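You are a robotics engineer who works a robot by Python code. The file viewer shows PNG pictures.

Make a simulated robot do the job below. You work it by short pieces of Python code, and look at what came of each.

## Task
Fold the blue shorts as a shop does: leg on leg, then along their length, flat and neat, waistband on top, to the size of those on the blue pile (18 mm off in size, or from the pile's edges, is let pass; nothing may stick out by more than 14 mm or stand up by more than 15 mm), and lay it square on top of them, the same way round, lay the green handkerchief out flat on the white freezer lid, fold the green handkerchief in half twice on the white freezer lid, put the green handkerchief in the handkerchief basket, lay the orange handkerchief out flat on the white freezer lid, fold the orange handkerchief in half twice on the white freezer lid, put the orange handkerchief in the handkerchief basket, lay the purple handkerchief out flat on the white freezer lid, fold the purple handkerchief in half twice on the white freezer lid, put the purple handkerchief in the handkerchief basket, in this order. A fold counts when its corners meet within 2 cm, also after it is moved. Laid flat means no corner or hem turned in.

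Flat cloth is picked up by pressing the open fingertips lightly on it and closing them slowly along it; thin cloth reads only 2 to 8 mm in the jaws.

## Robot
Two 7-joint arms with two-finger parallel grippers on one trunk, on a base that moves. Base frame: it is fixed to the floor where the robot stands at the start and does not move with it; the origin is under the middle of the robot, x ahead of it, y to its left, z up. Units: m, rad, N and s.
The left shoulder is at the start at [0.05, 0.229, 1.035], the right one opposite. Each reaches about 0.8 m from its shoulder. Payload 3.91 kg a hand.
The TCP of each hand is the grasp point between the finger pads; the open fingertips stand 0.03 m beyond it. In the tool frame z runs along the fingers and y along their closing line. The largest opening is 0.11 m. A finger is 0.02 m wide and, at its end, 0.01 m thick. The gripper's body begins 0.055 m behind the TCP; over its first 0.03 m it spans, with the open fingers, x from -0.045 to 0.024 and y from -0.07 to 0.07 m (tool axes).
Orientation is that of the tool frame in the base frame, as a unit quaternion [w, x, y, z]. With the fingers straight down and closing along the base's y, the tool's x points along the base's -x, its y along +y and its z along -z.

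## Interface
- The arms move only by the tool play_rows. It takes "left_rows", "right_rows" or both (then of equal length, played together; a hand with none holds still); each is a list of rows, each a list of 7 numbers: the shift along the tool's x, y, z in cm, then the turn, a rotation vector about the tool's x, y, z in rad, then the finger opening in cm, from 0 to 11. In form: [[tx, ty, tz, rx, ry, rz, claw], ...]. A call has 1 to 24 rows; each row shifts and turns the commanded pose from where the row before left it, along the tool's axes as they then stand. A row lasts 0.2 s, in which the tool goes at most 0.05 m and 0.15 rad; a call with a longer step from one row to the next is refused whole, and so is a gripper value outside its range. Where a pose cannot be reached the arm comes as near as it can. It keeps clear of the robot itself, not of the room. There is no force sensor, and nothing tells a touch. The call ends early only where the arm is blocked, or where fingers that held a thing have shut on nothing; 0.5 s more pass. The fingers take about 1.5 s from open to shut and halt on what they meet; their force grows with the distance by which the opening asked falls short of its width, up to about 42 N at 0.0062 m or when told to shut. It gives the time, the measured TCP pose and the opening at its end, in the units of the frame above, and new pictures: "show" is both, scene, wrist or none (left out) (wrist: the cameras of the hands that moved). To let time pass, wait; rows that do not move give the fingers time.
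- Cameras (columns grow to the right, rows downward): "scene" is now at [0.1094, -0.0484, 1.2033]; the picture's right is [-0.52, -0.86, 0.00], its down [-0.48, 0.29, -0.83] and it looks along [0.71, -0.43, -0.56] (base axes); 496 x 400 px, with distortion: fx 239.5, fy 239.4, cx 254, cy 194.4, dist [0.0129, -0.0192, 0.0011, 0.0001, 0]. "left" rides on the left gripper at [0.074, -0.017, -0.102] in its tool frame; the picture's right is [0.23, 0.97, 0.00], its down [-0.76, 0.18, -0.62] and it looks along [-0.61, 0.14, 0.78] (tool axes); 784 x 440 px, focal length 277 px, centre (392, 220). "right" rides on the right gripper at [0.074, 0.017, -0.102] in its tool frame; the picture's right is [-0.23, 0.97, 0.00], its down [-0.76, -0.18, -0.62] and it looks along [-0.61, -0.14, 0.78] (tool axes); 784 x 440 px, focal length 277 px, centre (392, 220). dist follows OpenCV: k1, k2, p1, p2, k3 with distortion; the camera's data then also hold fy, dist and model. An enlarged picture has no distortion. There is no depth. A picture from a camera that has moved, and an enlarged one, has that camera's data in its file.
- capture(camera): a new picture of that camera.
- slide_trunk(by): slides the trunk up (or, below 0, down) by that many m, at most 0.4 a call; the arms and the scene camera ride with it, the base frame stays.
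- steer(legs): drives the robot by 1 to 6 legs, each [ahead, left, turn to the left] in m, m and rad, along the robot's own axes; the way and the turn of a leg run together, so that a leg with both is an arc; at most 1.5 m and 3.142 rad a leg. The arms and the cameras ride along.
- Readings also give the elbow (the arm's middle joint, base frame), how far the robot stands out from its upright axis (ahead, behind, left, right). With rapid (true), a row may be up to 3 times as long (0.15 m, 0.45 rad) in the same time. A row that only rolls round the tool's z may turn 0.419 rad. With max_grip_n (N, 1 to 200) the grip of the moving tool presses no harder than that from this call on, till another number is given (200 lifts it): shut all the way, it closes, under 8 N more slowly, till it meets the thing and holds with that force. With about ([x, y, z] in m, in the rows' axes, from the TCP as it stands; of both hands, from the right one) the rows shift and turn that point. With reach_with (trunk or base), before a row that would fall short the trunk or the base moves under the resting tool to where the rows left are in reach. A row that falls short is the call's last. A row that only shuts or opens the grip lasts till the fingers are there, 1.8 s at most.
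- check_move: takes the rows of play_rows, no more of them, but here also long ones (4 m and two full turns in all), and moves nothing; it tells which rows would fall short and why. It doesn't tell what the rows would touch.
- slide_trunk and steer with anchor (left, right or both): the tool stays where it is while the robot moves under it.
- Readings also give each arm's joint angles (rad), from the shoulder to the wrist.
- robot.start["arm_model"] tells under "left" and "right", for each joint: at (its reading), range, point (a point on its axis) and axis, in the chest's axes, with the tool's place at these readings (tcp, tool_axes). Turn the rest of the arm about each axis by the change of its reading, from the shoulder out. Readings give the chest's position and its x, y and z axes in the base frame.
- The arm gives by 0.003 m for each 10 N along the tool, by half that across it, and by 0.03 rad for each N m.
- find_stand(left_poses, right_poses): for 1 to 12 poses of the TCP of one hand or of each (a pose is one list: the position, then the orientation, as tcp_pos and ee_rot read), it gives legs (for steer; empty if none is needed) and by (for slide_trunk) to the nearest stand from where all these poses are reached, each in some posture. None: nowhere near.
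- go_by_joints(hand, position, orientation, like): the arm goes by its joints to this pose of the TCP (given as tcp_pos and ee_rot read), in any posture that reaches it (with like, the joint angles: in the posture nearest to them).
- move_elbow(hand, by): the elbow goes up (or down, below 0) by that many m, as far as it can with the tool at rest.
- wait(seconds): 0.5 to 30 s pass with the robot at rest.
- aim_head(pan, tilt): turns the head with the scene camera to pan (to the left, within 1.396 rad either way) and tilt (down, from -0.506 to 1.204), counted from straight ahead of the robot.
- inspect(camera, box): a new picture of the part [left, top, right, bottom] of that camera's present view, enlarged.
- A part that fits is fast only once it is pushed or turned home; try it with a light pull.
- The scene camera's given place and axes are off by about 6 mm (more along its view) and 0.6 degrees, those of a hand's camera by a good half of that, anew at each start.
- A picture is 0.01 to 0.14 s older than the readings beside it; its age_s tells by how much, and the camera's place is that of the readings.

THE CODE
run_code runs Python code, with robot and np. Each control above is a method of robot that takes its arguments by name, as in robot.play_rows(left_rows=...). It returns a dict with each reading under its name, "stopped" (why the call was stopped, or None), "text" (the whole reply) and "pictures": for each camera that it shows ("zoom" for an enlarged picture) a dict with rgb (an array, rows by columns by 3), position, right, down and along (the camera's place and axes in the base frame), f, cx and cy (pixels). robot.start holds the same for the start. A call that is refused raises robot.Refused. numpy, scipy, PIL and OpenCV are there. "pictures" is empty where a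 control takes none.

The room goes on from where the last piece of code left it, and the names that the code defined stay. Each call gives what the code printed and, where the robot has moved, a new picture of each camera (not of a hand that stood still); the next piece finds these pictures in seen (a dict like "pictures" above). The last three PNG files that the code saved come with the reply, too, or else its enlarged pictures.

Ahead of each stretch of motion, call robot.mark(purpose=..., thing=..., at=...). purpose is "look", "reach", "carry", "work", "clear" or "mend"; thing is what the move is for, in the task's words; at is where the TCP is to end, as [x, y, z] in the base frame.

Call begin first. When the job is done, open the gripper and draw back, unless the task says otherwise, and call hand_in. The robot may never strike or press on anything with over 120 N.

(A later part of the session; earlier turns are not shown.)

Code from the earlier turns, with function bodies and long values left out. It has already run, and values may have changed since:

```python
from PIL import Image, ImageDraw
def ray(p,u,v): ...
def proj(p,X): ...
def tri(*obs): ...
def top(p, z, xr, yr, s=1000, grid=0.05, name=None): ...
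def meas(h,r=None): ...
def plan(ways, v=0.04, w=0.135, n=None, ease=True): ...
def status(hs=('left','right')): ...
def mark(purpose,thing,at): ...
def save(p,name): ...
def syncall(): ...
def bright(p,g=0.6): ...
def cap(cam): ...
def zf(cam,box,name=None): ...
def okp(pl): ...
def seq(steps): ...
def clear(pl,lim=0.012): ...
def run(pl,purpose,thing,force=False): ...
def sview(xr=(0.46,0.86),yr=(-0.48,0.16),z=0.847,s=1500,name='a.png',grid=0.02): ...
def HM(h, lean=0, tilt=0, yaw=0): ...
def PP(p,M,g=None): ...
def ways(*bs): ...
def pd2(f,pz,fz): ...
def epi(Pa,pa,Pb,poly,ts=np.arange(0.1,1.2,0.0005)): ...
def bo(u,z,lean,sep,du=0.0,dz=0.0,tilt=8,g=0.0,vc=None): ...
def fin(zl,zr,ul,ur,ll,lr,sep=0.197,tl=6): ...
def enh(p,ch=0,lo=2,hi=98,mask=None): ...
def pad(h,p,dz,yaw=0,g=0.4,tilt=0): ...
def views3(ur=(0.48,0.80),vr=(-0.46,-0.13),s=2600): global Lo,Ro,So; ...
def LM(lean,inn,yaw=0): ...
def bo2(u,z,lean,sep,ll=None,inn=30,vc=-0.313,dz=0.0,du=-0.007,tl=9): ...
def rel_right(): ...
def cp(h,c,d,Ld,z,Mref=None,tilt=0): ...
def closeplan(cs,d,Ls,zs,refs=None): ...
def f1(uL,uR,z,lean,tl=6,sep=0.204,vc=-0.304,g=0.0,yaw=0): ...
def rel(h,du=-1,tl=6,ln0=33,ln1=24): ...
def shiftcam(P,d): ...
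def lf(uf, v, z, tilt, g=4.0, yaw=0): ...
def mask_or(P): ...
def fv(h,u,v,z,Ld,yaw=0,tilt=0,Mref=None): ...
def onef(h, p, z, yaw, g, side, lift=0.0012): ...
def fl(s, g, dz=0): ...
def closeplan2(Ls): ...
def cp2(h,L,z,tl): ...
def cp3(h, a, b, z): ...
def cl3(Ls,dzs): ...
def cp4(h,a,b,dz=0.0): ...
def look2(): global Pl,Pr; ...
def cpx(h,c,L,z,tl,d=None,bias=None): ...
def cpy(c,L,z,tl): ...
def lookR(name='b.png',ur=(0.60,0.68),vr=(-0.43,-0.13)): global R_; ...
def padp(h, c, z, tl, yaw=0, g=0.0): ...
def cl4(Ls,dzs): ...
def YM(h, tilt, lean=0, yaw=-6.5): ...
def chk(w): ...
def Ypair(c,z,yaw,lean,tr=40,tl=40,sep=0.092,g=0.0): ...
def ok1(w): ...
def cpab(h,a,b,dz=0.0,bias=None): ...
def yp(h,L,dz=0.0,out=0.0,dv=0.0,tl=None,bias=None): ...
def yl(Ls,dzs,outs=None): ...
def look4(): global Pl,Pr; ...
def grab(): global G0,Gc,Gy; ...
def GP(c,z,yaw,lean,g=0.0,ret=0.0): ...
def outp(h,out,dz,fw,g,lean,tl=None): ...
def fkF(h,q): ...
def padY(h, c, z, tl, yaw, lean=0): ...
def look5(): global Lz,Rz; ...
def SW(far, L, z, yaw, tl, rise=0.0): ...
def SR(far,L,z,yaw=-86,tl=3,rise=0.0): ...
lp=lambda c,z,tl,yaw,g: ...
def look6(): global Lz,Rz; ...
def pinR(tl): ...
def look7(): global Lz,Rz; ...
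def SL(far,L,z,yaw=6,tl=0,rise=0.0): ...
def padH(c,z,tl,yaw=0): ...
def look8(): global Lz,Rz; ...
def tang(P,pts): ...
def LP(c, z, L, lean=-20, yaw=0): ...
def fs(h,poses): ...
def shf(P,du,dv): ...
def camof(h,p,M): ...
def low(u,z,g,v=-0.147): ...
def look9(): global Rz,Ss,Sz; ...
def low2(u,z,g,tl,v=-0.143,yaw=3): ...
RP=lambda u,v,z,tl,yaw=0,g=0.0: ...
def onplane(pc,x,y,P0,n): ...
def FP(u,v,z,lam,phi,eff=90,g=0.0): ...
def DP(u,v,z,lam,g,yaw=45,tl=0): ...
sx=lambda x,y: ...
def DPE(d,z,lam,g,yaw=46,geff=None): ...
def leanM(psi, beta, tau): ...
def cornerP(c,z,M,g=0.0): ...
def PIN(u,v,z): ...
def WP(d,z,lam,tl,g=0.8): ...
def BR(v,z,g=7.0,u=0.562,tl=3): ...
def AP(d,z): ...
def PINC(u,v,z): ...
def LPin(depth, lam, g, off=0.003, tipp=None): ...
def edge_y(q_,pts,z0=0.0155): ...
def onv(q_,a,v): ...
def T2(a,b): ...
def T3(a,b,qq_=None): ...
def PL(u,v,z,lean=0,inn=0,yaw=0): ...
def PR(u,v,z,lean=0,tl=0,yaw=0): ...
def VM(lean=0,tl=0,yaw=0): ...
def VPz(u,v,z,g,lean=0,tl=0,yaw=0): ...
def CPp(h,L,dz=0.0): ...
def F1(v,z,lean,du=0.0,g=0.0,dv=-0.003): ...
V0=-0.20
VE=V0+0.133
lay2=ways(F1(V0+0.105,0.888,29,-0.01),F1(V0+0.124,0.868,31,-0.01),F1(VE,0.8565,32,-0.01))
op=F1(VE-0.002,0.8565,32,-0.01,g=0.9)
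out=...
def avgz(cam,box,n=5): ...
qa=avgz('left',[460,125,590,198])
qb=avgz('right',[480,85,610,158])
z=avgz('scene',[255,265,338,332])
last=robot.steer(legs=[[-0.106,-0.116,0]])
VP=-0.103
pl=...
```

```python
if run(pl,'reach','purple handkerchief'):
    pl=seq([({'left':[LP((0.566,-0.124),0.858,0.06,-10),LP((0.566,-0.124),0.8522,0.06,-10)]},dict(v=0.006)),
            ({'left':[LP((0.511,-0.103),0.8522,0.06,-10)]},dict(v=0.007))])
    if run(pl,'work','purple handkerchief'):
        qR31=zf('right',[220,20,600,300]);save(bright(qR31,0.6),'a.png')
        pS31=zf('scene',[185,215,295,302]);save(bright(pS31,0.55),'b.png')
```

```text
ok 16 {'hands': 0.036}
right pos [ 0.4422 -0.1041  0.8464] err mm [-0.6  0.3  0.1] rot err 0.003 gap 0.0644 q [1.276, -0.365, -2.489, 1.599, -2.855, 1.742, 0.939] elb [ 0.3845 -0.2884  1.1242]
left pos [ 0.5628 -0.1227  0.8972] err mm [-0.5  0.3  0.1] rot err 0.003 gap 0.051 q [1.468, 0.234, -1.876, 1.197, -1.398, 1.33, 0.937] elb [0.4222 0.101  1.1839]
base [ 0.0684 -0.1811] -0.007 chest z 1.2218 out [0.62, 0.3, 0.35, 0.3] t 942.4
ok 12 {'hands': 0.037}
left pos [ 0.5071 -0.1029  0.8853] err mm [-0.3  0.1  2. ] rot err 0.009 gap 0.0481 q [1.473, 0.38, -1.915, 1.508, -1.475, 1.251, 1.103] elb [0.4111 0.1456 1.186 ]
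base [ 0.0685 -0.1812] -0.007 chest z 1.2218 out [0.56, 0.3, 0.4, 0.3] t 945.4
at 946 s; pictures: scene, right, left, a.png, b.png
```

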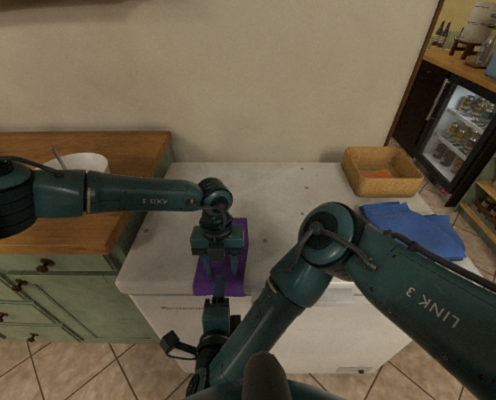

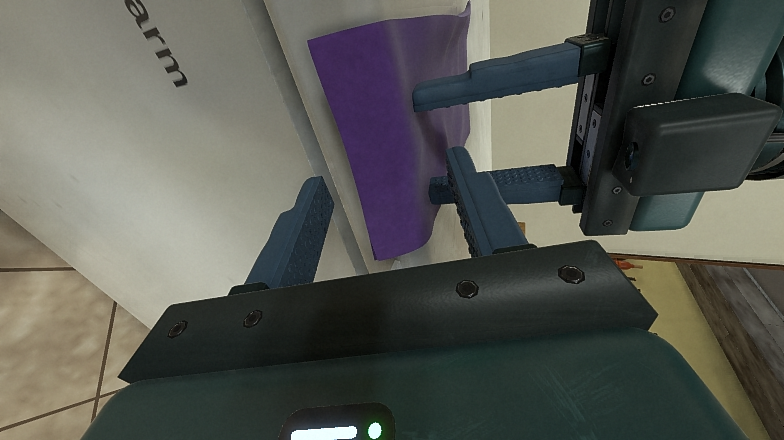

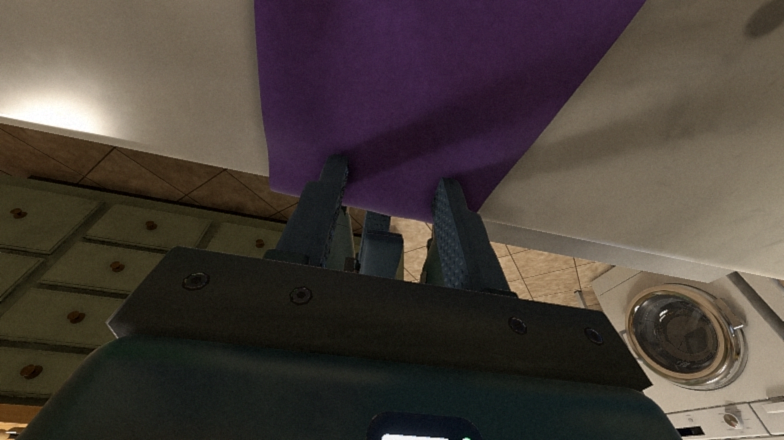

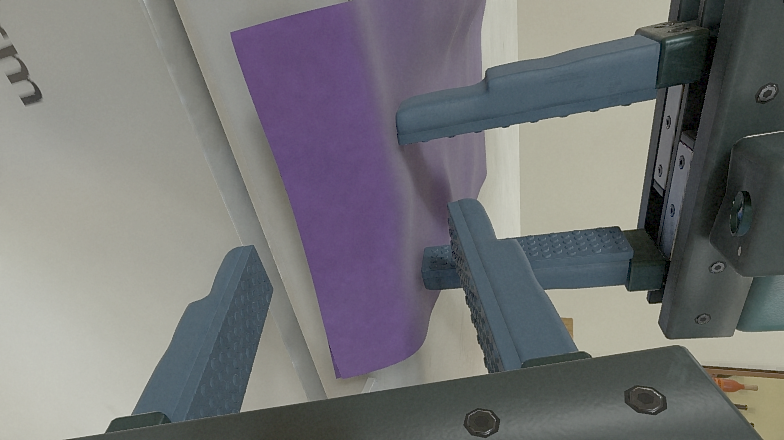

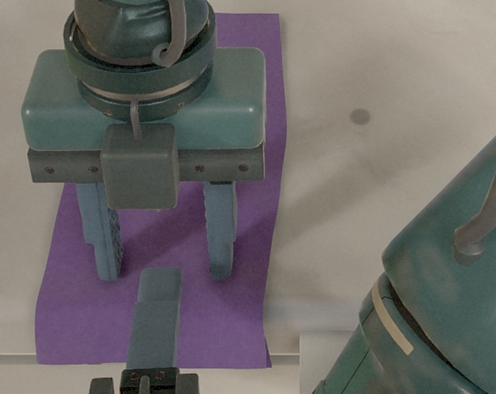

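```python
print(pS31['rgb'].shape)
A_=tri((qR31,231,33),(pS31,37,364));B_=tri((qR31,336,378),(pS31,271,368));print(A_,B_)
for a in [(280,180),(300,240),(312,285)]: print(a,[np.round(onv(qR31,a,v)[[0,2]],4) for v in (-0.09,-0.103,-0.115)])
```

```text
(394, 496, 3)
(array([ 0.4551, -0.0367,  0.8262]), [0.002, 0.002]) (array([ 0.4586, -0.1596,  0.8173]), [0.003, 0.003])
(280, 180) [array([0.5098, 0.7885]), array([0.5474, 0.7618]), array([0.582 , 0.7372])]
(300, 240) [array([0.4545, 0.8278]), array([0.4789, 0.8105]), array([0.5015, 0.7944])]
(312, 285) [array([0.4303, 0.8442]), array([0.449 , 0.8306]), array([0.4663, 0.8182])]
at 946 s; pictures: none, as the robot has not moved
```

```python
pl=plan({'right':[low2(0.4705,0.812,6.0,70,VP),low2(0.4705,0.821,5.4,70,VP),low2(0.467,0.832,4.7,70,VP),low2(0.4655,0.844,3.9,70,VP),low2(0.467,0.856,3.0,69,VP)]},v=0.006)
if run(pl,'work','purple handkerchief',force=True):
    qR32=zf('right',[220,20,600,300]);save(bright(qR32,0.6),'a.png')
    pS32=zf('scene',[185,235,268,302]);save(bright(pS32,0.55),'b.png')
```

```text
ok 8 {'hands': 0.029}
right pos [ 0.4446 -0.1045  0.8809] err mm [0.2 0.  0.1] rot err 0.003 gap 0.0304 q [1.372, -0.337, -2.41, 1.71, -2.812, 1.765, 0.909] elb [ 0.3956 -0.296   1.1509]
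base [ 0.0684 -0.1811] -0.007 chest z 1.2218 out [0.56, 0.3, 0.4, 0.3] t 947.6
at 948 s; pictures: scene, right, a.png, b.png
```

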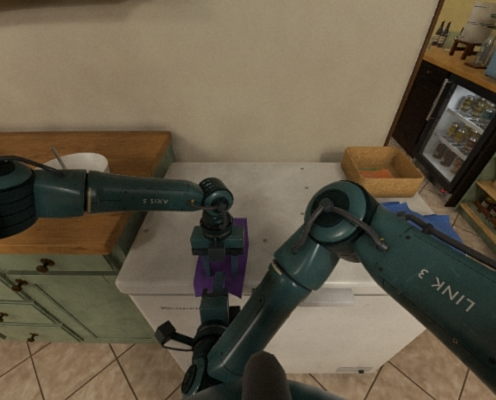

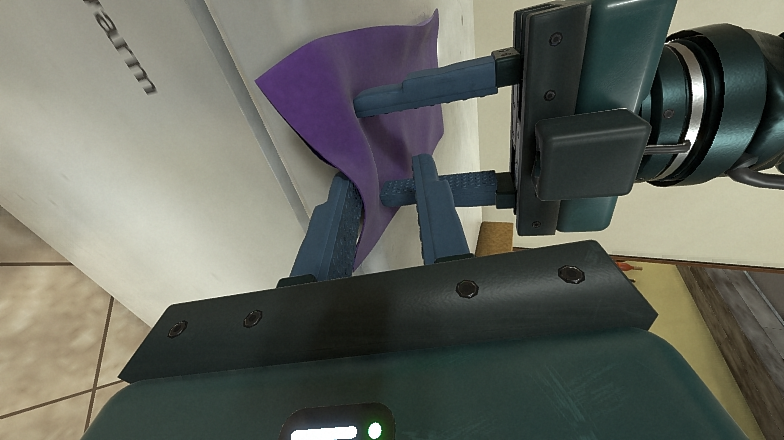

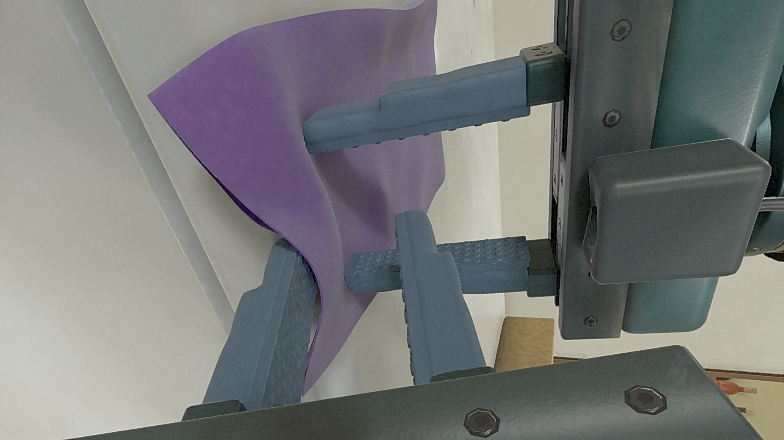

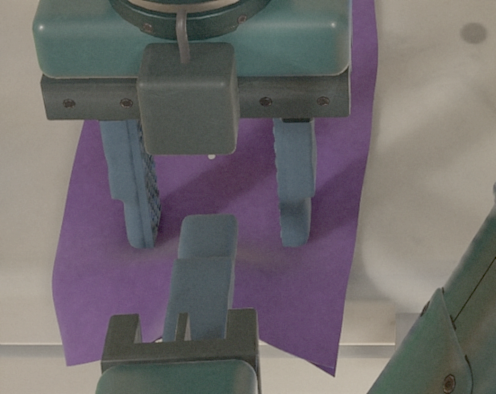

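```python
qa=avgz('right',[305,135,465,225],3);save(bright(qa,0.5),'a.png')
pp,M,g=meas('right')
for xx in (0.01,-0.01):
    for zz in (0.03,0.02,0.01):
        print(xx,zz,proj(qa,[pp+M@np.array([xx,-g/2,zz])])[0].round())
save(bright(avgz('left',[270,130,520,270],3),0.5),'b.png')
```

```text
0.01 0.03 [231. 166.]
0.01 0.02 [219. 213.]
0.01 0.01 [207. 266.]
-0.01 0.03 [285. 316.]
-0.01 0.02 [277. 367.]
-0.01 0.01 [269. 424.]
at 948 s; pictures: a.png, b.png
```

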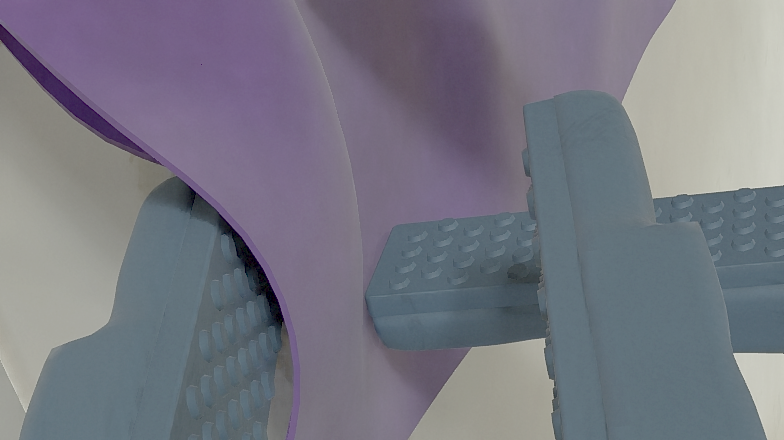

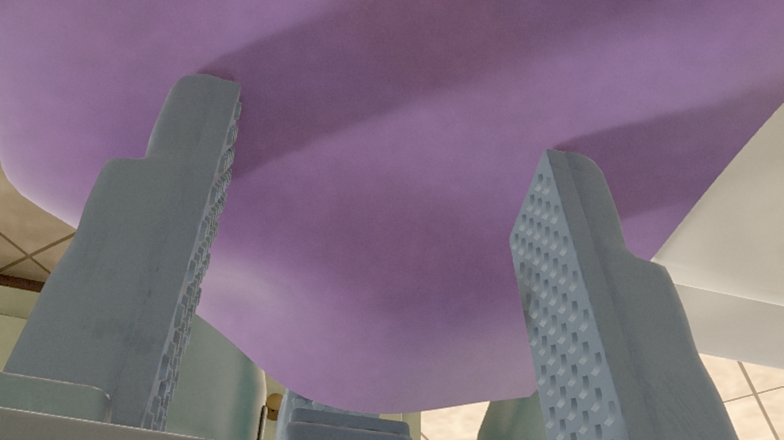

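```python
pl=seq([({'right':[low2(0.459,0.867,2.6,69,VP)]},dict(v=0.005)),
        ({'right':[low2(0.462,0.8655,2.5,69,VP+0.007),low2(0.468,0.863,2.4,69,VP-0.007),low2(0.474,0.860,2.3,69,VP+0.007),low2(0.480,0.858,2.2,69,VP-0.005),low2(0.482,0.857,2.2,69,VP)]},dict(v=0.007,ease=False))])
if run(pl,'work','purple handkerchief',force=True):
    qR33=zf('right',[250,40,520,300]);save(bright(qR33,0.55),'a.png')
    pS33=zf('scene',[185,235,268,302]);save(bright(pS33,0.55),'b.png')
    save(bright(avgz('left',[270,130,520,270],2),0.5),'c.png')
```

```text
ok 12 {'hands': 0.027}
right pos [ 0.4578 -0.1045  0.8777] err mm [-0.2 -0.  -0.3] rot err 0.004 gap 0.0215 q [1.377, -0.326, -2.416, 1.677, -2.819, 1.723, 0.901] elb [ 0.3968 -0.2988  1.151 ]
base [ 0.0684 -0.1811] -0.007 chest z 1.2218 out [0.56, 0.3, 0.4, 0.3] t 950.5
at 950 s; pictures: scene, right, a.png, b.png, c.png
```

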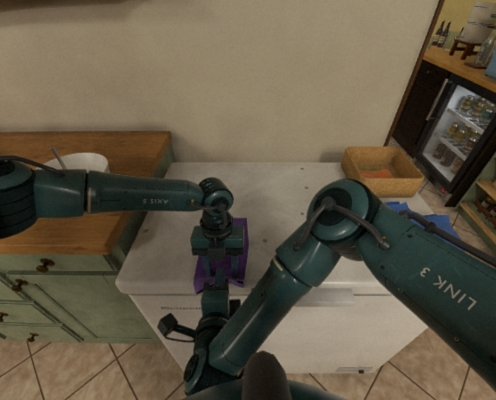

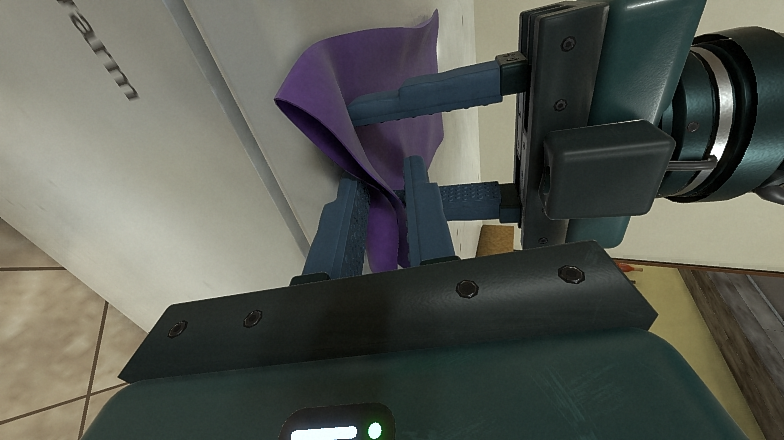

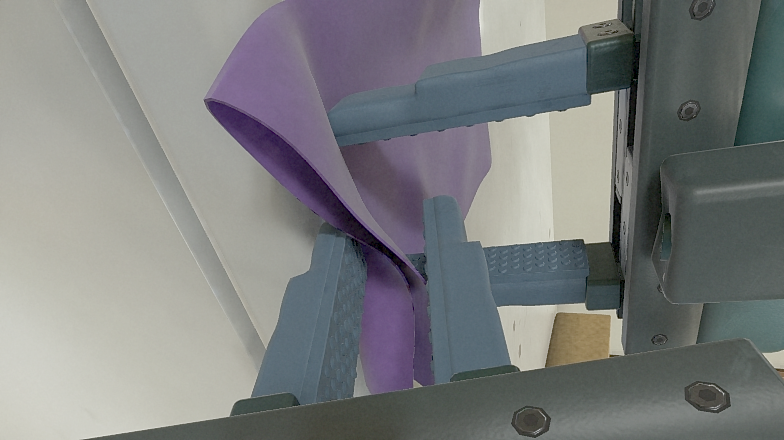

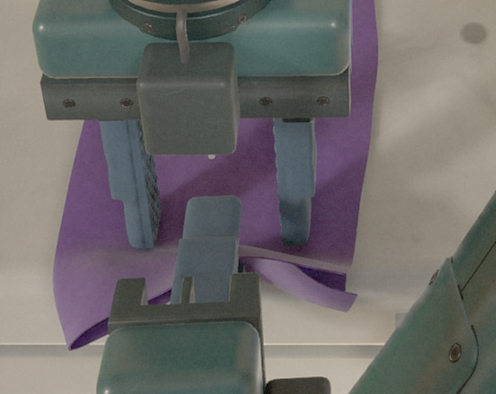

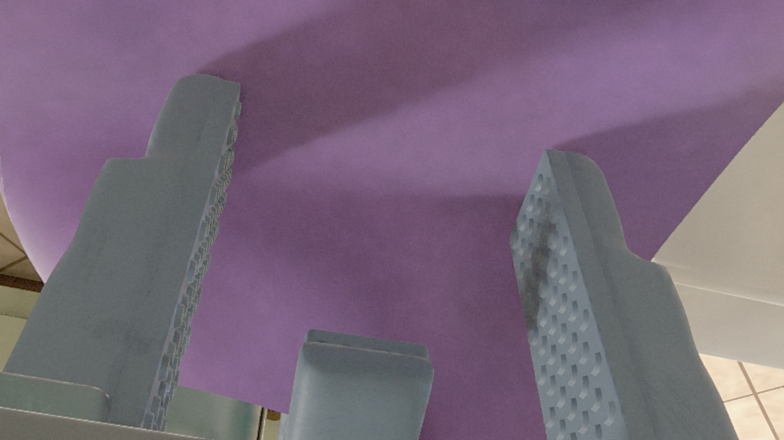

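```python
pl=seq([({'right':[low2(0.468,0.862,2.8,69,VP),low2(0.456,0.857,3.4,69,VP)]},dict(v=0.007)),
        ({'right':[low2(0.452,0.858,3.6,69,VP),low2(0.448,0.858,3.8,69,VP)],'left':[LP((0.507,-0.103),0.8522,0.053,-10),LP((0.503,-0.103),0.8522,0.047,-10)]},dict(v=0.002))])
if run(pl,'mend','purple handkerchief',force=True):
    qR34=zf('right',[230,20,520,300]);save(bright(qR34,0.55),'a.png')
    pS34=zf('scene',[185,235,268,302]);save(bright(pS34,0.55),'b.png')
```

```text
ok 9 {'hands': 0.025}
right pos [ 0.4265 -0.1043  0.8861] err mm [-0.3  0.2 -0.4] rot err 0.005 gap 0.038 q [1.363, -0.351, -2.402, 1.752, -2.803, 1.824, 0.916] elb [ 0.3929 -0.2908  1.149 ]
left pos [ 0.4996 -0.1034  0.8856] err mm [ 0.3 -0.4  2.3] rot err 0.006 gap 0.0371 q [1.475, 0.389, -1.92, 1.543, -1.487, 1.248, 1.134] elb [0.4102 0.1475 1.187 ]
base [ 0.0684 -0.1811] -0.007 chest z 1.2218 out [0.55, 0.3, 0.4, 0.3] t 952.6
at 953 s; pictures: scene, right, left, a.png, b.png
```

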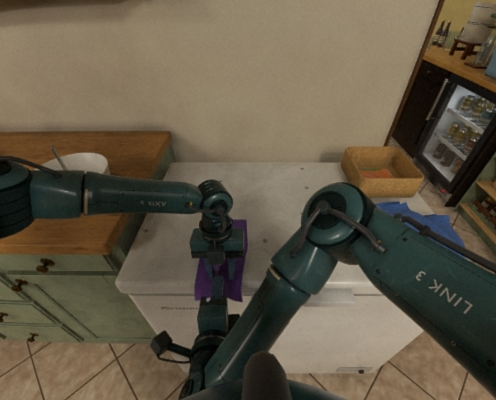

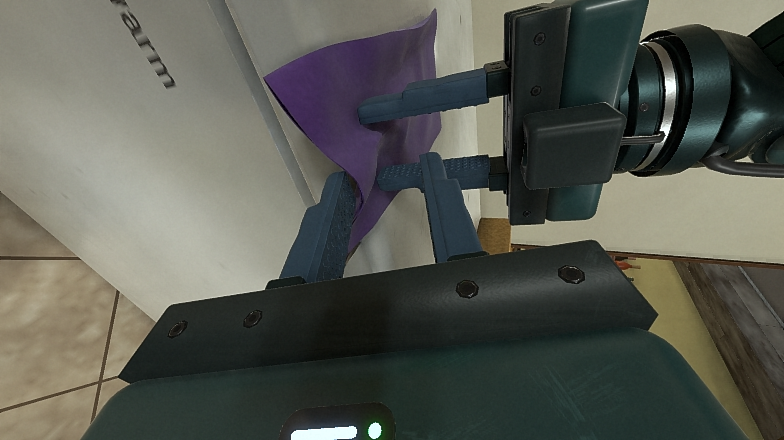

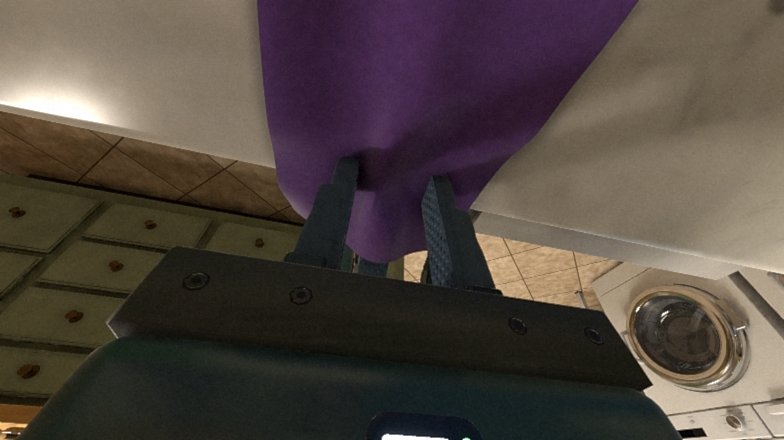

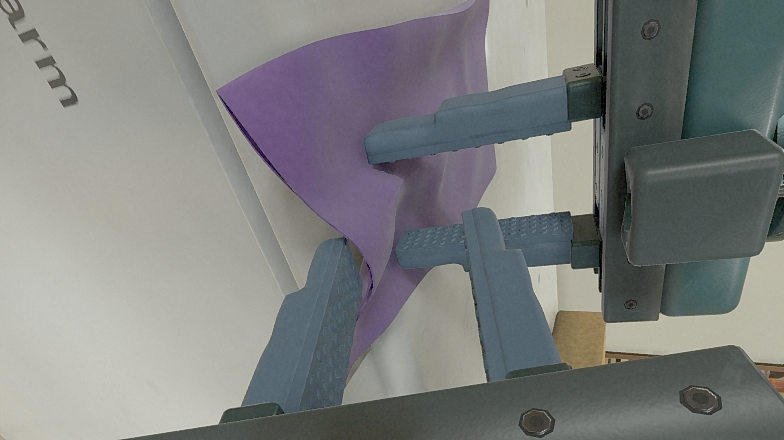

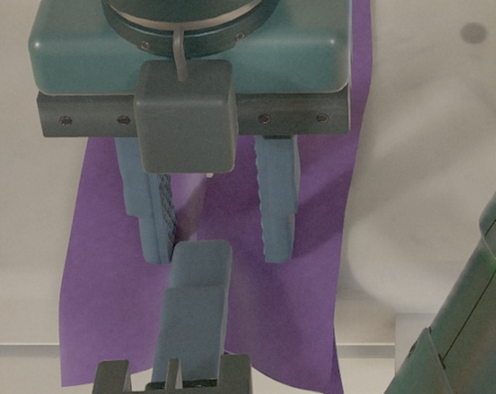

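```python
pl=plan({'right':[low2(0.449,0.843,4.4,69,VP),low2(0.458,0.831,5.2,69,VP)]},v=0.007)
if run(pl,'reach','purple handkerchief',force=True):
    qR35=zf('right',[230,20,520,300]);save(bright(qR35,0.55),'a.png')
    pS35=zf('scene',[185,245,268,312]);save(bright(pS35,0.55),'b.png')
    qL35=zf('left',[270,130,520,290]);save(bright(qL35,0.5),'c.png')
```

```text
ok 4 {'hands': 0.029}
right pos [ 0.439  -0.1042  0.8654] err mm [-0.3  0.3 -0.6] rot err 0.005 gap 0.0519 q [1.326, -0.353, -2.443, 1.67, -2.829, 1.765, 0.923] elb [ 0.3909 -0.2913  1.1379]
base [ 0.0684 -0.1811] -0.007 chest z 1.2218 out [0.55, 0.3, 0.4, 0.3] t 954.0
at 954 s; pictures: scene, right, a.png, b.png, c.png
```

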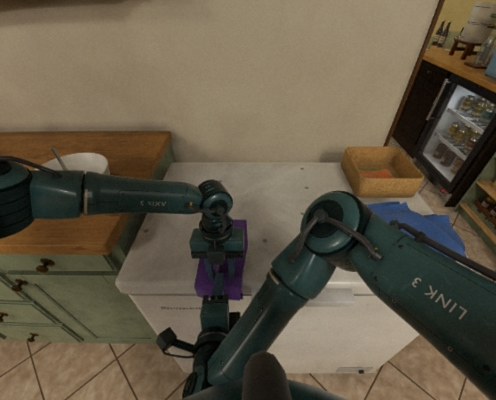

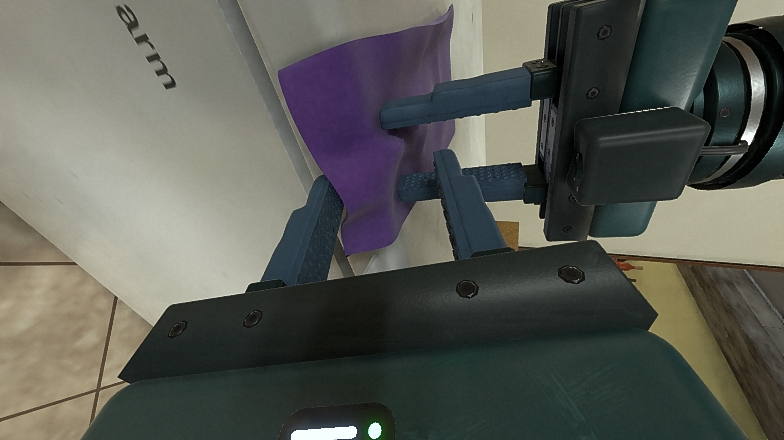

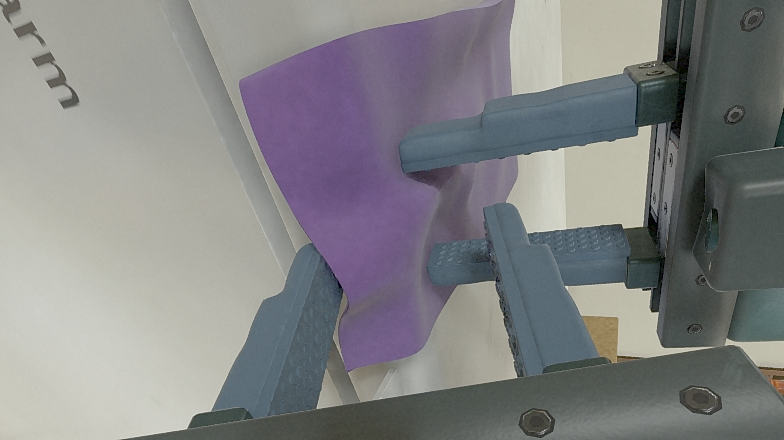

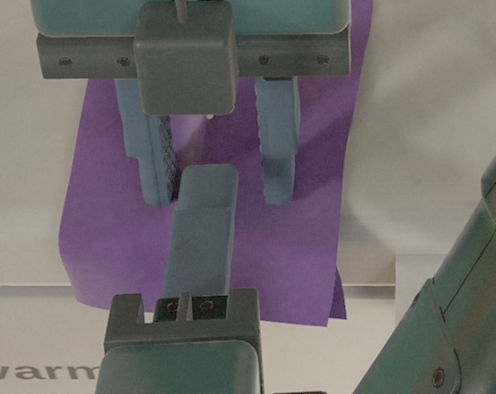

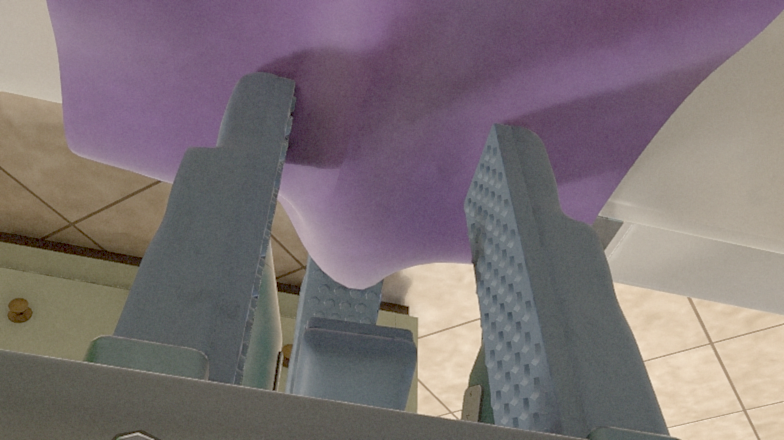

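```python
pl=seq([({'right':[low2(0.455,0.845,4.6,69,VP)],'left':[LP((0.504,-0.103),0.8522,0.061,-10)]},dict(v=0.004)),
        ({'right':[low2(0.458,0.826,5.4,70,VP),low2(0.463,0.811,6.0,70,VP),low2(0.472,0.808,6.2,70,VP)],'left':[LP((0.508,-0.103),0.8522,0.061,-10),LP((0.512,-0.103),0.8522,0.061,-10),LP((0.512,-0.103),0.8522,0.061,-10)]},dict(v=0.007))])
if run(pl,'mend','purple handkerchief',force=True):
    qR36=zf('right',[230,20,520,300]);save(bright(qR36,0.55),'a.png')
    pS36=zf('scene',[185,245,268,312]);save(bright(pS36,0.55),'b.png')
```

```text
ok 9 {'hands': 0.025}
right pos [ 0.4537 -0.1041  0.8473] err mm [-0.7  0.3 -0.1] rot err 0.003 gap 0.0615 q [1.29, -0.356, -2.485, 1.581, -2.857, 1.709, 0.93] elb [ 0.3866 -0.291   1.1271]
left pos [ 0.5077 -0.1031  0.8856] err mm [-0.7 -0.1  2.3] rot err 0.005 gap 0.0508 q [1.471, 0.379, -1.913, 1.501, -1.471, 1.258, 1.101] elb [0.4113 0.1447 1.1861]
base [ 0.0684 -0.1811] -0.007 chest z 1.2218 out [0.56, 0.3, 0.4, 0.3] t 956.2
at 956 s; pictures: scene, right, left, a.png, b.png
```

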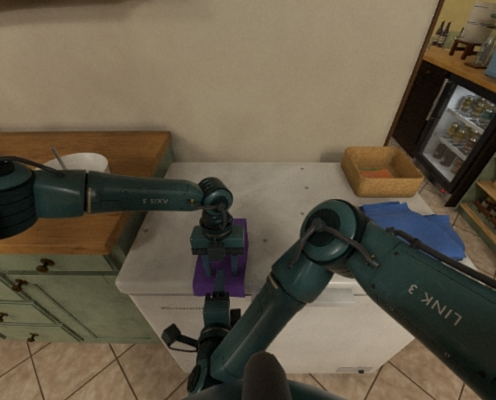

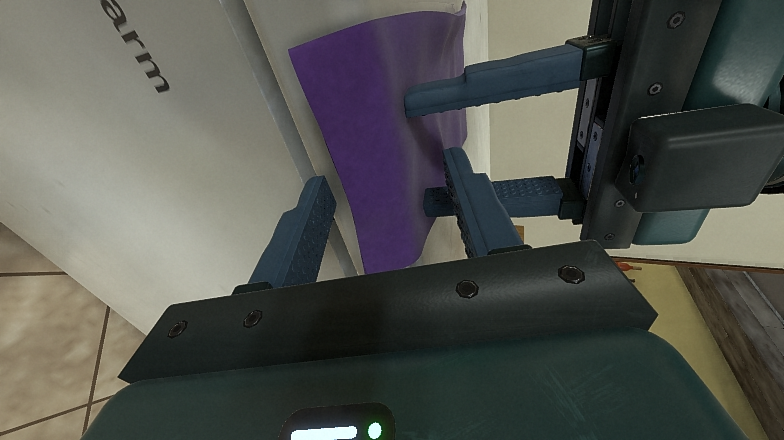

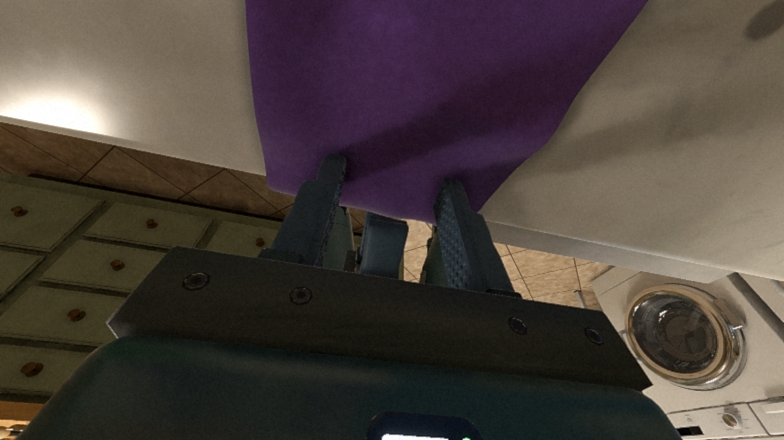

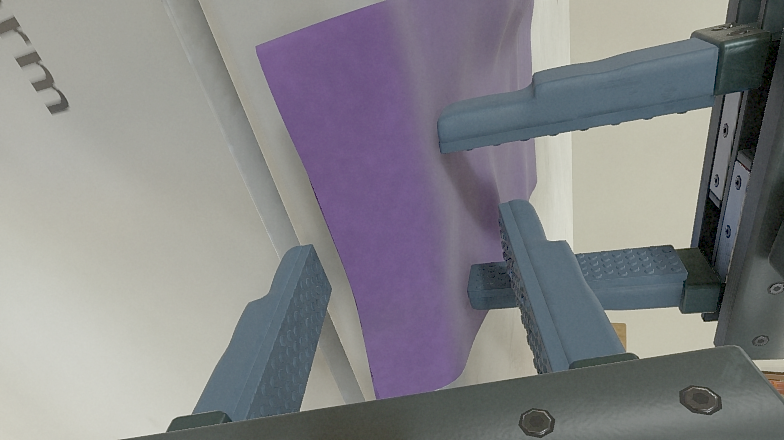

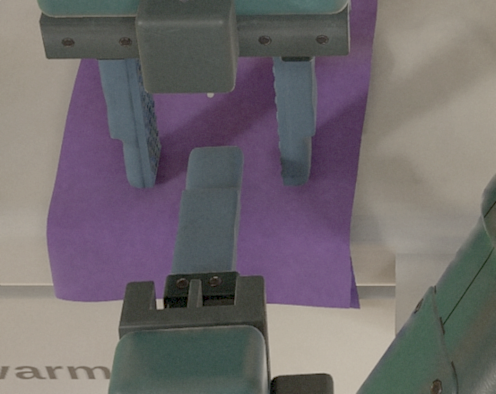

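```python
o1,r1=ray(pS36,100,301);o2,r2=ray(pS36,300,305);nrm=np.cross(r1,r2);nrm/=np.linalg.norm(nrm)
pp,M,g=meas('right')
for a in [(257,46),(310,175),(335,245),(350,285),(360,320),(376,398)]:
    X=onplane(qR36,*a,o1,nrm);print(a,np.round(X,4),np.round((M.T@(X-pp))*100,2))
print(pp+M@np.array([0,-g/2,0.03]))
print(proj(pS36,[pp+M@np.array([x,g/2,0.03]) for x in (-0.01,0.01)]))
```

```text
(257, 46) [ 0.4513 -0.0356  0.8308] [ 6.86 -1.49  0.66]
(310, 175) [ 0.4488 -0.0629  0.8343] [ 4.15 -1.3   0.18]
(335, 245) [ 0.4481 -0.0814  0.8348] [ 2.3  -1.32  0.  ]
(350, 285) [ 0.4474 -0.0936  0.8356] [ 1.09 -1.3  -0.14]
(360, 320) [ 0.4476 -0.1061  0.8345] [-0.16 -1.41 -0.15]
(376, 398) [ 0.45   -0.1436  0.8274] [-3.92 -2.08  0.14]
[ 0.4714 -0.1034  0.8081]
[[235.645  156.13  ]
 [185.7061 158.8185]]
at 956 s; pictures: none, as the robot has not moved
```

```python
pl=plan({'right':[low2(0.4725,0.822,5.4,70,VP)]},v=0.005)
if run(pl,'reach','purple handkerchief',force=True):
    qR37=zf('right',[270,120,450,260]);save(bright(qR37,0.55),'a.png')
    pp,M,g=meas('right')
    print([proj(qR37,[pp+M@np.array([xx,-g/2,zz])])[0].round() for xx in (0.01,-0.01) for zz in (0.03,0.02,0.01,0)])
```

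```text
ok 3 {'hands': 0.031}
right pos [ 0.4533 -0.1035  0.8566] err mm [-0.3  0.9 -1. ] rot err 0.003 gap 0.0536 q [1.312, -0.353, -2.468, 1.611, -2.848, 1.721, 0.923] elb [ 0.3891 -0.2921  1.1339]
base [ 0.0684 -0.1811] -0.007 chest z 1.2218 out [0.56, 0.3, 0.4, 0.3] t 957.6
[array([302., 168.]), array([291., 199.]), array([279., 233.]), array([266., 272.]), array([341., 262.]), array([333., 296.]), array([325., 332.]), array([315., 373.])]
at 958 s; pictures: scene, right, a.png
```

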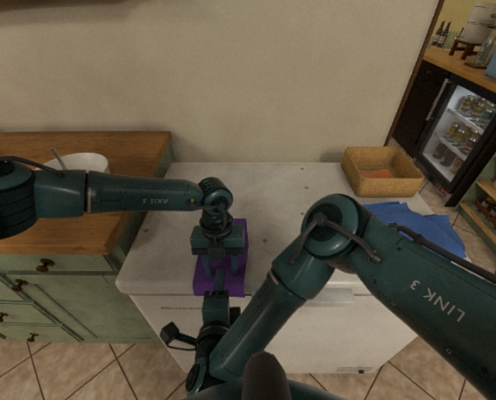

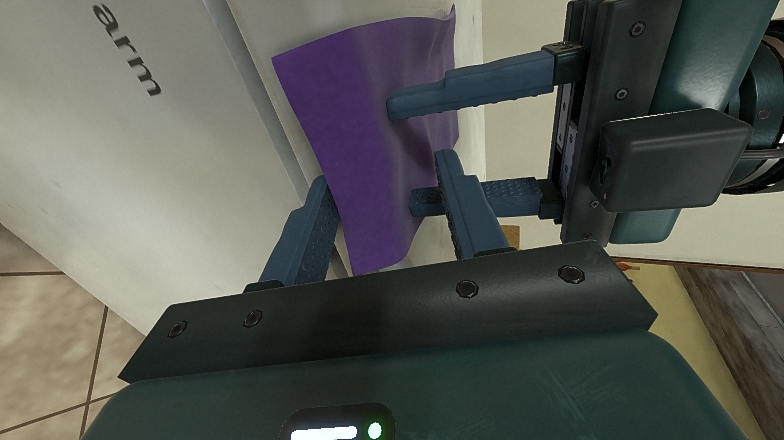

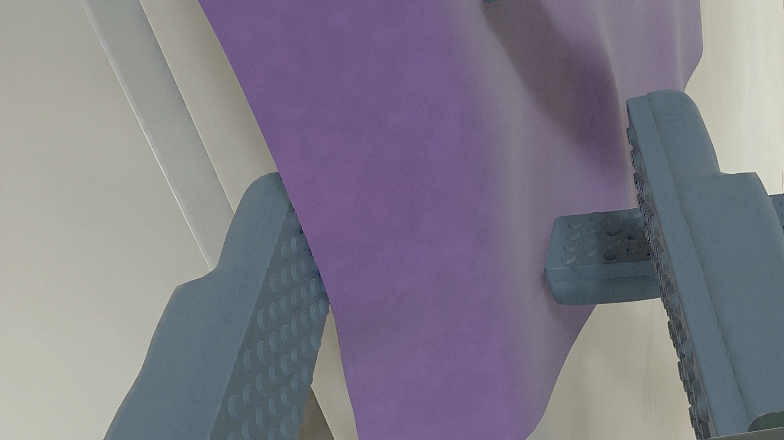

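```python
qc=zf('right',[235,30,345,92]);save(bright(qc,0.55),'a.png')
m=(qc['rgb'][...,2].astype(int)-qc['rgb'][...,1]>25);ys,xs=np.nonzero(m);i=np.argmin(xs+0.0*ys);print(xs[i],ys[i])
m=(qR36['rgb'][...,2].astype(int)-qR36['rgb'][...,1]>25);m[150:]=0;ys2,xs2=np.nonzero(m);j=np.argmin(xs2);print(xs2[j],ys2[j])
print(tri((qc,xs[i],ys[i]),(qR36,xs2[j],ys2[j])),qc['position'],qR36['position'])
```

```text
259 194
256 47
(array([ 0.458 , -0.036 ,  0.8251]), [0.0002, 0.0002]) [ 0.3622 -0.0345  0.9108] [ 0.3627 -0.035   0.9016]
at 958 s; pictures: a.png
```

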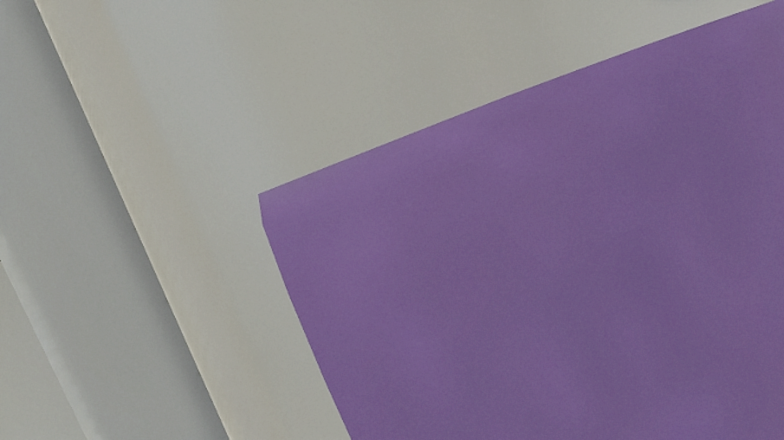

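```python
pl=plan({'right':[low2(0.472,0.827,4.9,70,VP),low2(0.4665,0.838,4.0,70,VP),low2(0.4615,0.848,3.0,70,VP),low2(0.460,0.854,2.0,70,VP)]},v=0.005)
if run(pl,'reach','purple handkerchief',force=True):
    qR38=zf('right',[300,125,460,245]);save(bright(qR38,0.55),'a.png')
    pp,M,g=meas('right')
    print([proj(qR38,[pp+M@np.array([xx,-g/2,zz])])[0].round() for xx in (0.01,-0.01) for zz in (0.03,0.02,0.01,0)])
    save(bright(zf('left',[270,130,520,290]),0.5),'c.png')
```

```text
ok 5 {'hands': 0.035}
right pos [ 0.4356 -0.1037  0.873 ] err mm [ 0.4  0.8 -0.7] rot err 0.003 gap 0.0197 q [1.337, -0.358, -2.438, 1.691, -2.829, 1.792, 0.923] elb [ 0.3904 -0.2895  1.141 ]
base [ 0.0684 -0.1811] -0.007 chest z 1.2218 out [0.56, 0.3, 0.4, 0.3] t 959.0
[array([325., 156.]), array([318., 191.]), array([311., 231.]), array([303., 275.]), array([363., 269.]), array([359., 308.]), array([354., 350.]), array([350., 398.])]
at 959 s; pictures: scene, right, a.png, c.png
```

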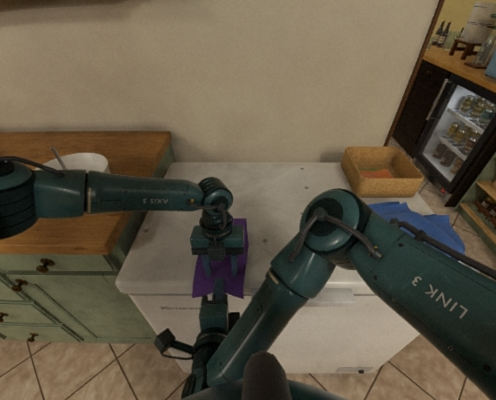

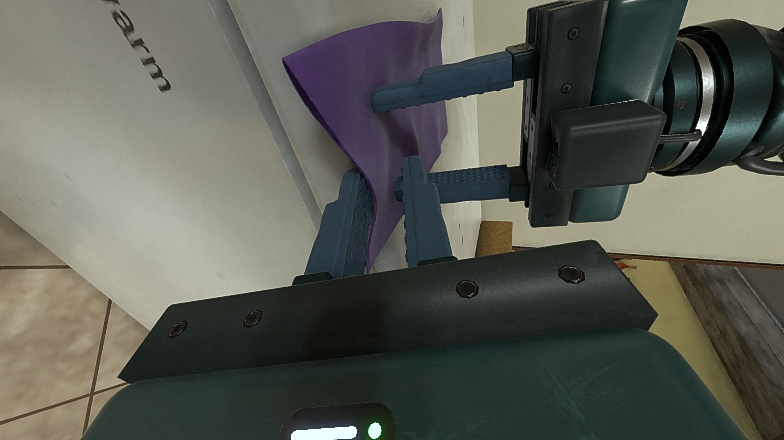

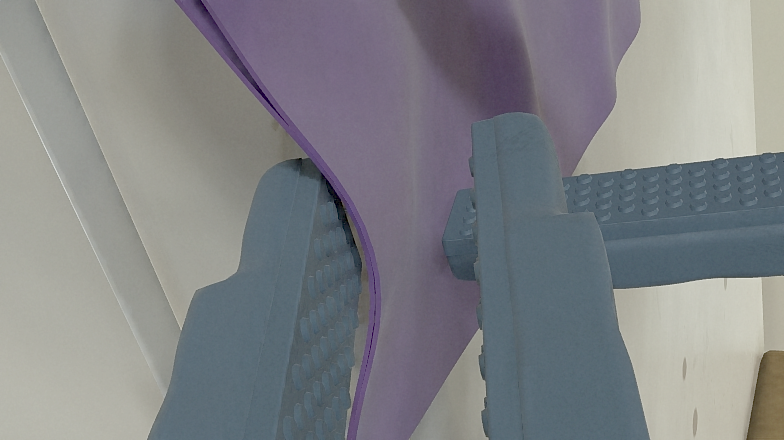

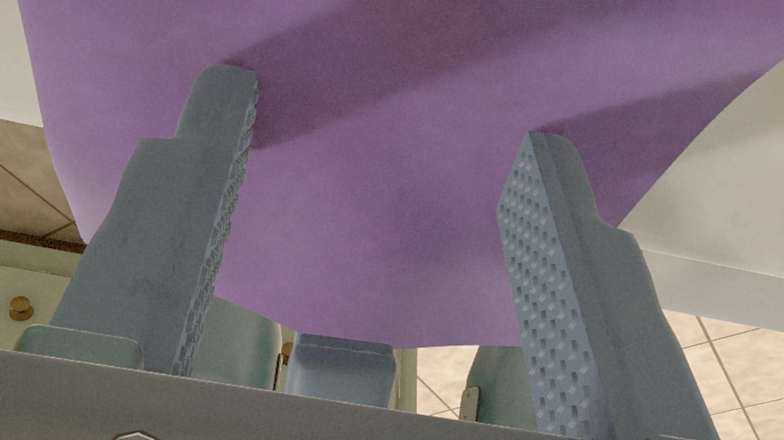

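```python
pl={'right':[low2(0.461,0.8545,g_,70,VP) for g_ in (1.6,1.2)]+[low2(0.462,0.855,g_,70,VP) for g_ in (0.8,0.4)]}
w=low2(0.462,0.855,0.2,70,VP);pl['right']+= [(w[0],w[1],0.0)]*2
if run(pl,'work','purple handkerchief',force=True):
    qR39=zf('right',[300,125,460,245]);save(bright(qR39,0.55),'a.png')
    pp,M,g=meas('right')
    print([proj(qR39,[pp+M@np.array([xx,0,zz])])[0].round() for xx in (0.01,-0.01) for zz in (0.03,0.02,0.01,0)])
    qL39=zf('left',[270,130,520,290]);save(bright(qL39,0.5),'c.png')
    pS39=zf('scene',[185,245,268,312]);save(bright(pS39,0.55),'b.png')
```

```text
ok 6 {'hands': 0.047}
right pos [ 0.4345 -0.1035  0.8653] err mm [ 0.3  1.  -0.9] rot err 0.005 gap 0.002 q [1.316, -0.363, -2.454, 1.669, -2.836, 1.787, 0.93] elb [ 0.388  -0.2883  1.135 ]
base [ 0.0684 -0.1811] -0.007 chest z 1.2218 out [0.56, 0.3, 0.4, 0.3] t 960.6
[array([391., 140.]), array([388., 174.]), array([385., 213.]), array([382., 257.]), array([425., 255.]), array([424., 293.]), array([423., 335.]), array([422., 383.])]
at 961 s; pictures: scene, right, a.png, c.png, b.png
```

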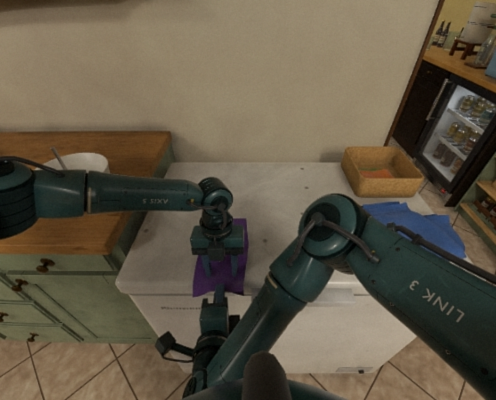

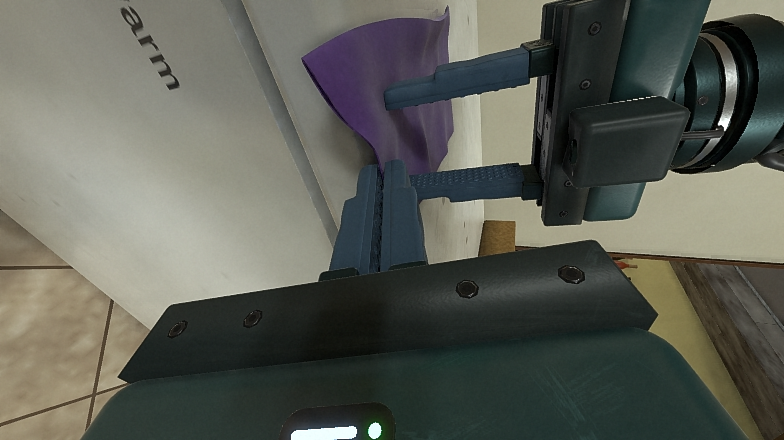

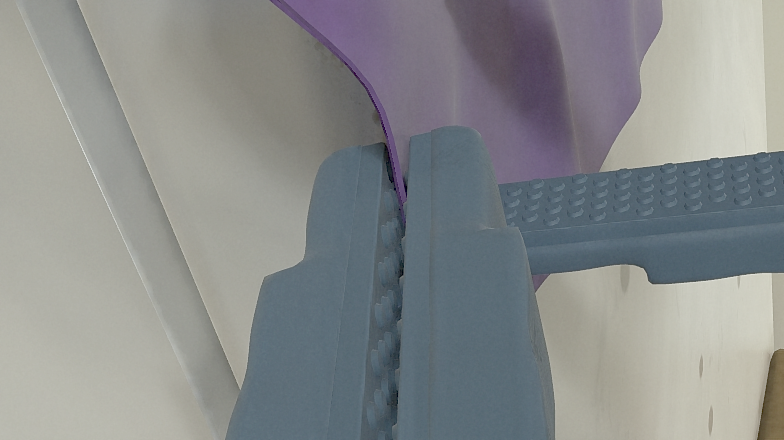

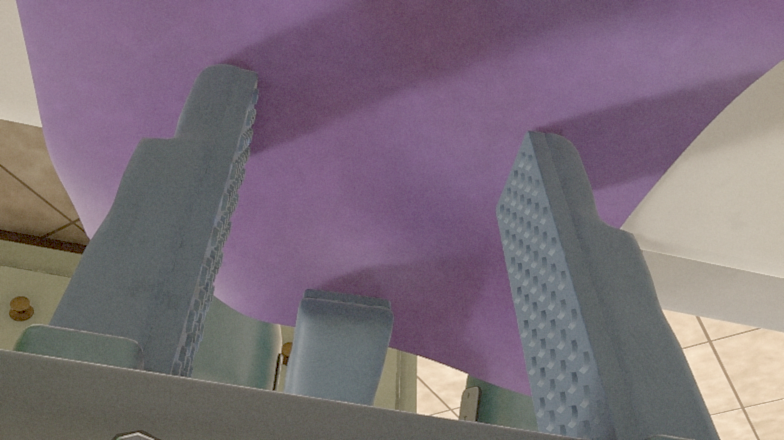

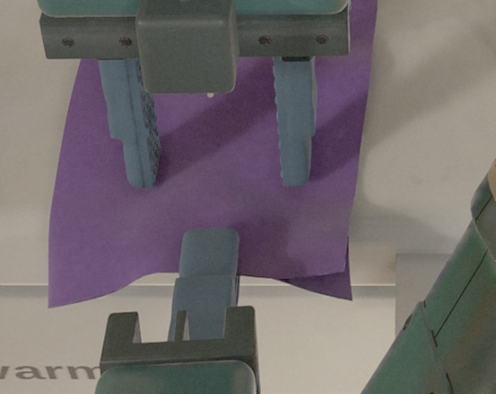

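```python
from scipy.optimize import minimize
def strip(x,h,lam,th0,c=2.1,L=23.4,n=39):
    ds=L/n
    def E(th):
        X=np.r_[0,np.cumsum(np.cos(th))*ds];Z=np.r_[0,np.cumsum(np.sin(th))*ds]
        te=np.pi/2+np.radians(lam);d=np.diff(np.r_[th,te]);wgt=np.r_[np.ones(n-1),2]
        e=0.5*c**3*np.sum(wgt*d*d)/ds+ds*Z.sum()+0.5*200*np.sum(np.minimum(Z,0)**2)+0.5*300*((X[-1]-x)**2+(Z[-1]-h)**2)
        gZ=ds+200*np.minimum(Z,0);gZ[-1]+=300*(Z[-1]-h);gX=300*(X[-1]-x)
        cz=np.cumsum(gZ[::-1])[::-1][1:]
        g=ds*(np.cos(th)*cz-np.sin(th)*gX);m=c**3*wgt*d/ds;g-=m;g[1:]+=m[:-1]
        return e,g
    r=minimize(E,th0,jac=True,method='L-BFGS-B',options=dict(maxiter=20000,maxfun=50000,ftol=1e-14,gtol=1e-7));th=r.x
    X=np.r_[0,np.cumsum(np.cos(th))*ds];Z=np.r_[0,np.cumsum(np.sin(th))*ds]
    return th,X,Z,-300*(X[-1]-x),L+300*(Z[-1]-h)
import matplotlib;matplotlib.use('Agg')
th=np.clip((np.arange(39)-3)/5,0,1)*np.pi/2
for (x,h,lam) in [(5,20,25),(8,17,25),(10,14.5,25),(11,12.8,25),(10.5,11.5,27),(9,10,28),(7.5,8.5,30),(6,7,32),(4.5,5.5,34),(3.2,4,36),(2.2,3,38),(1.4,2,40),(0.9,1.2,40)]:
    th,X,Z,Fx,N=strip(x,h,lam,th);print((x,h,lam),'F/N',round(Fx/N,2),'crest',round(X.max(),1),'laid',round(X[np.nonzero(Z<0.05)[0].max()],1),'maxk deg/1.3cm',round(np.degrees(np.abs(np.diff(th)).max())/0.6*1.3))
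```

```text
Traceback (most recent call last):
  File "code611", line 16, in <module>
    import matplotlib;matplotlib.use('Agg')
    ^^^^^^^^^^^^^^^^^
ModuleNotFoundError: No module named 'matplotlib'
at 961 s; pictures: none, as the robot has not moved
```

```python
th=np.clip((np.arange(39)-3)/5,0,1)*np.pi/2
for (x,h,lam) in [(5,20,25),(8,17,25),(10,14.5,25),(11,12.8,25),(10.5,11.5,27),(9,10,28),(7.5,8.5,30),(6,7,32),(4.5,5.5,34),(3.2,4,36),(2.2,3,38),(1.4,2,40),(0.9,1.2,40)]:
    th,X,Z,Fx,N=strip(x,h,lam,th);print((x,h,lam),'F/N',round(Fx/N,2),'crest',round(X.max(),1),'laid',round(X[np.nonzero(Z<0.05)[0].max()],1),'maxk',round(np.degrees(np.abs(np.diff(th)).max())/0.6*1.3))
```

```text
(5, 20, 25) F/N 0.02 crest 5.3 laid 1.8 maxk 25
(8, 17, 25) F/N 0.01 crest 8.3 laid 4.8 maxk 25
(10, 14.5, 25) F/N -0.02 crest 10.5 laid 7.2 maxk 26
(11, 12.8, 25) F/N -0.05 crest 11.9 laid 9.0 maxk 29
(10.5, 11.5, 27) F/N -0.1 crest 12.7 laid 10.2 maxk 36
(9, 10, 28) F/N -0.13 crest 13.1 laid 11.4 maxk 48
(7.5, 8.5, 30) F/N -0.12 crest 13.3 laid 12.0 maxk 60
(6, 7, 32) F/N -0.09 crest 13.1 laid 12.0 maxk 71
(4.5, 5.5, 34) F/N -0.04 crest 12.6 laid 11.4 maxk 82
(3.2, 4, 36) F/N 0.02 crest 11.5 laid 6.4 maxk 96
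(2.2, 3, 38) F/N 0.01 crest 11.5 laid 5.7 maxk 93
(1.4, 2, 40) F/N 0.0 crest 11.3 laid 4.3 maxk 90
(0.9, 1.2, 40) F/N 0.0 crest 11.3 laid 3.5 maxk 89
at 961 s; pictures: none, as the robot has not moved
```

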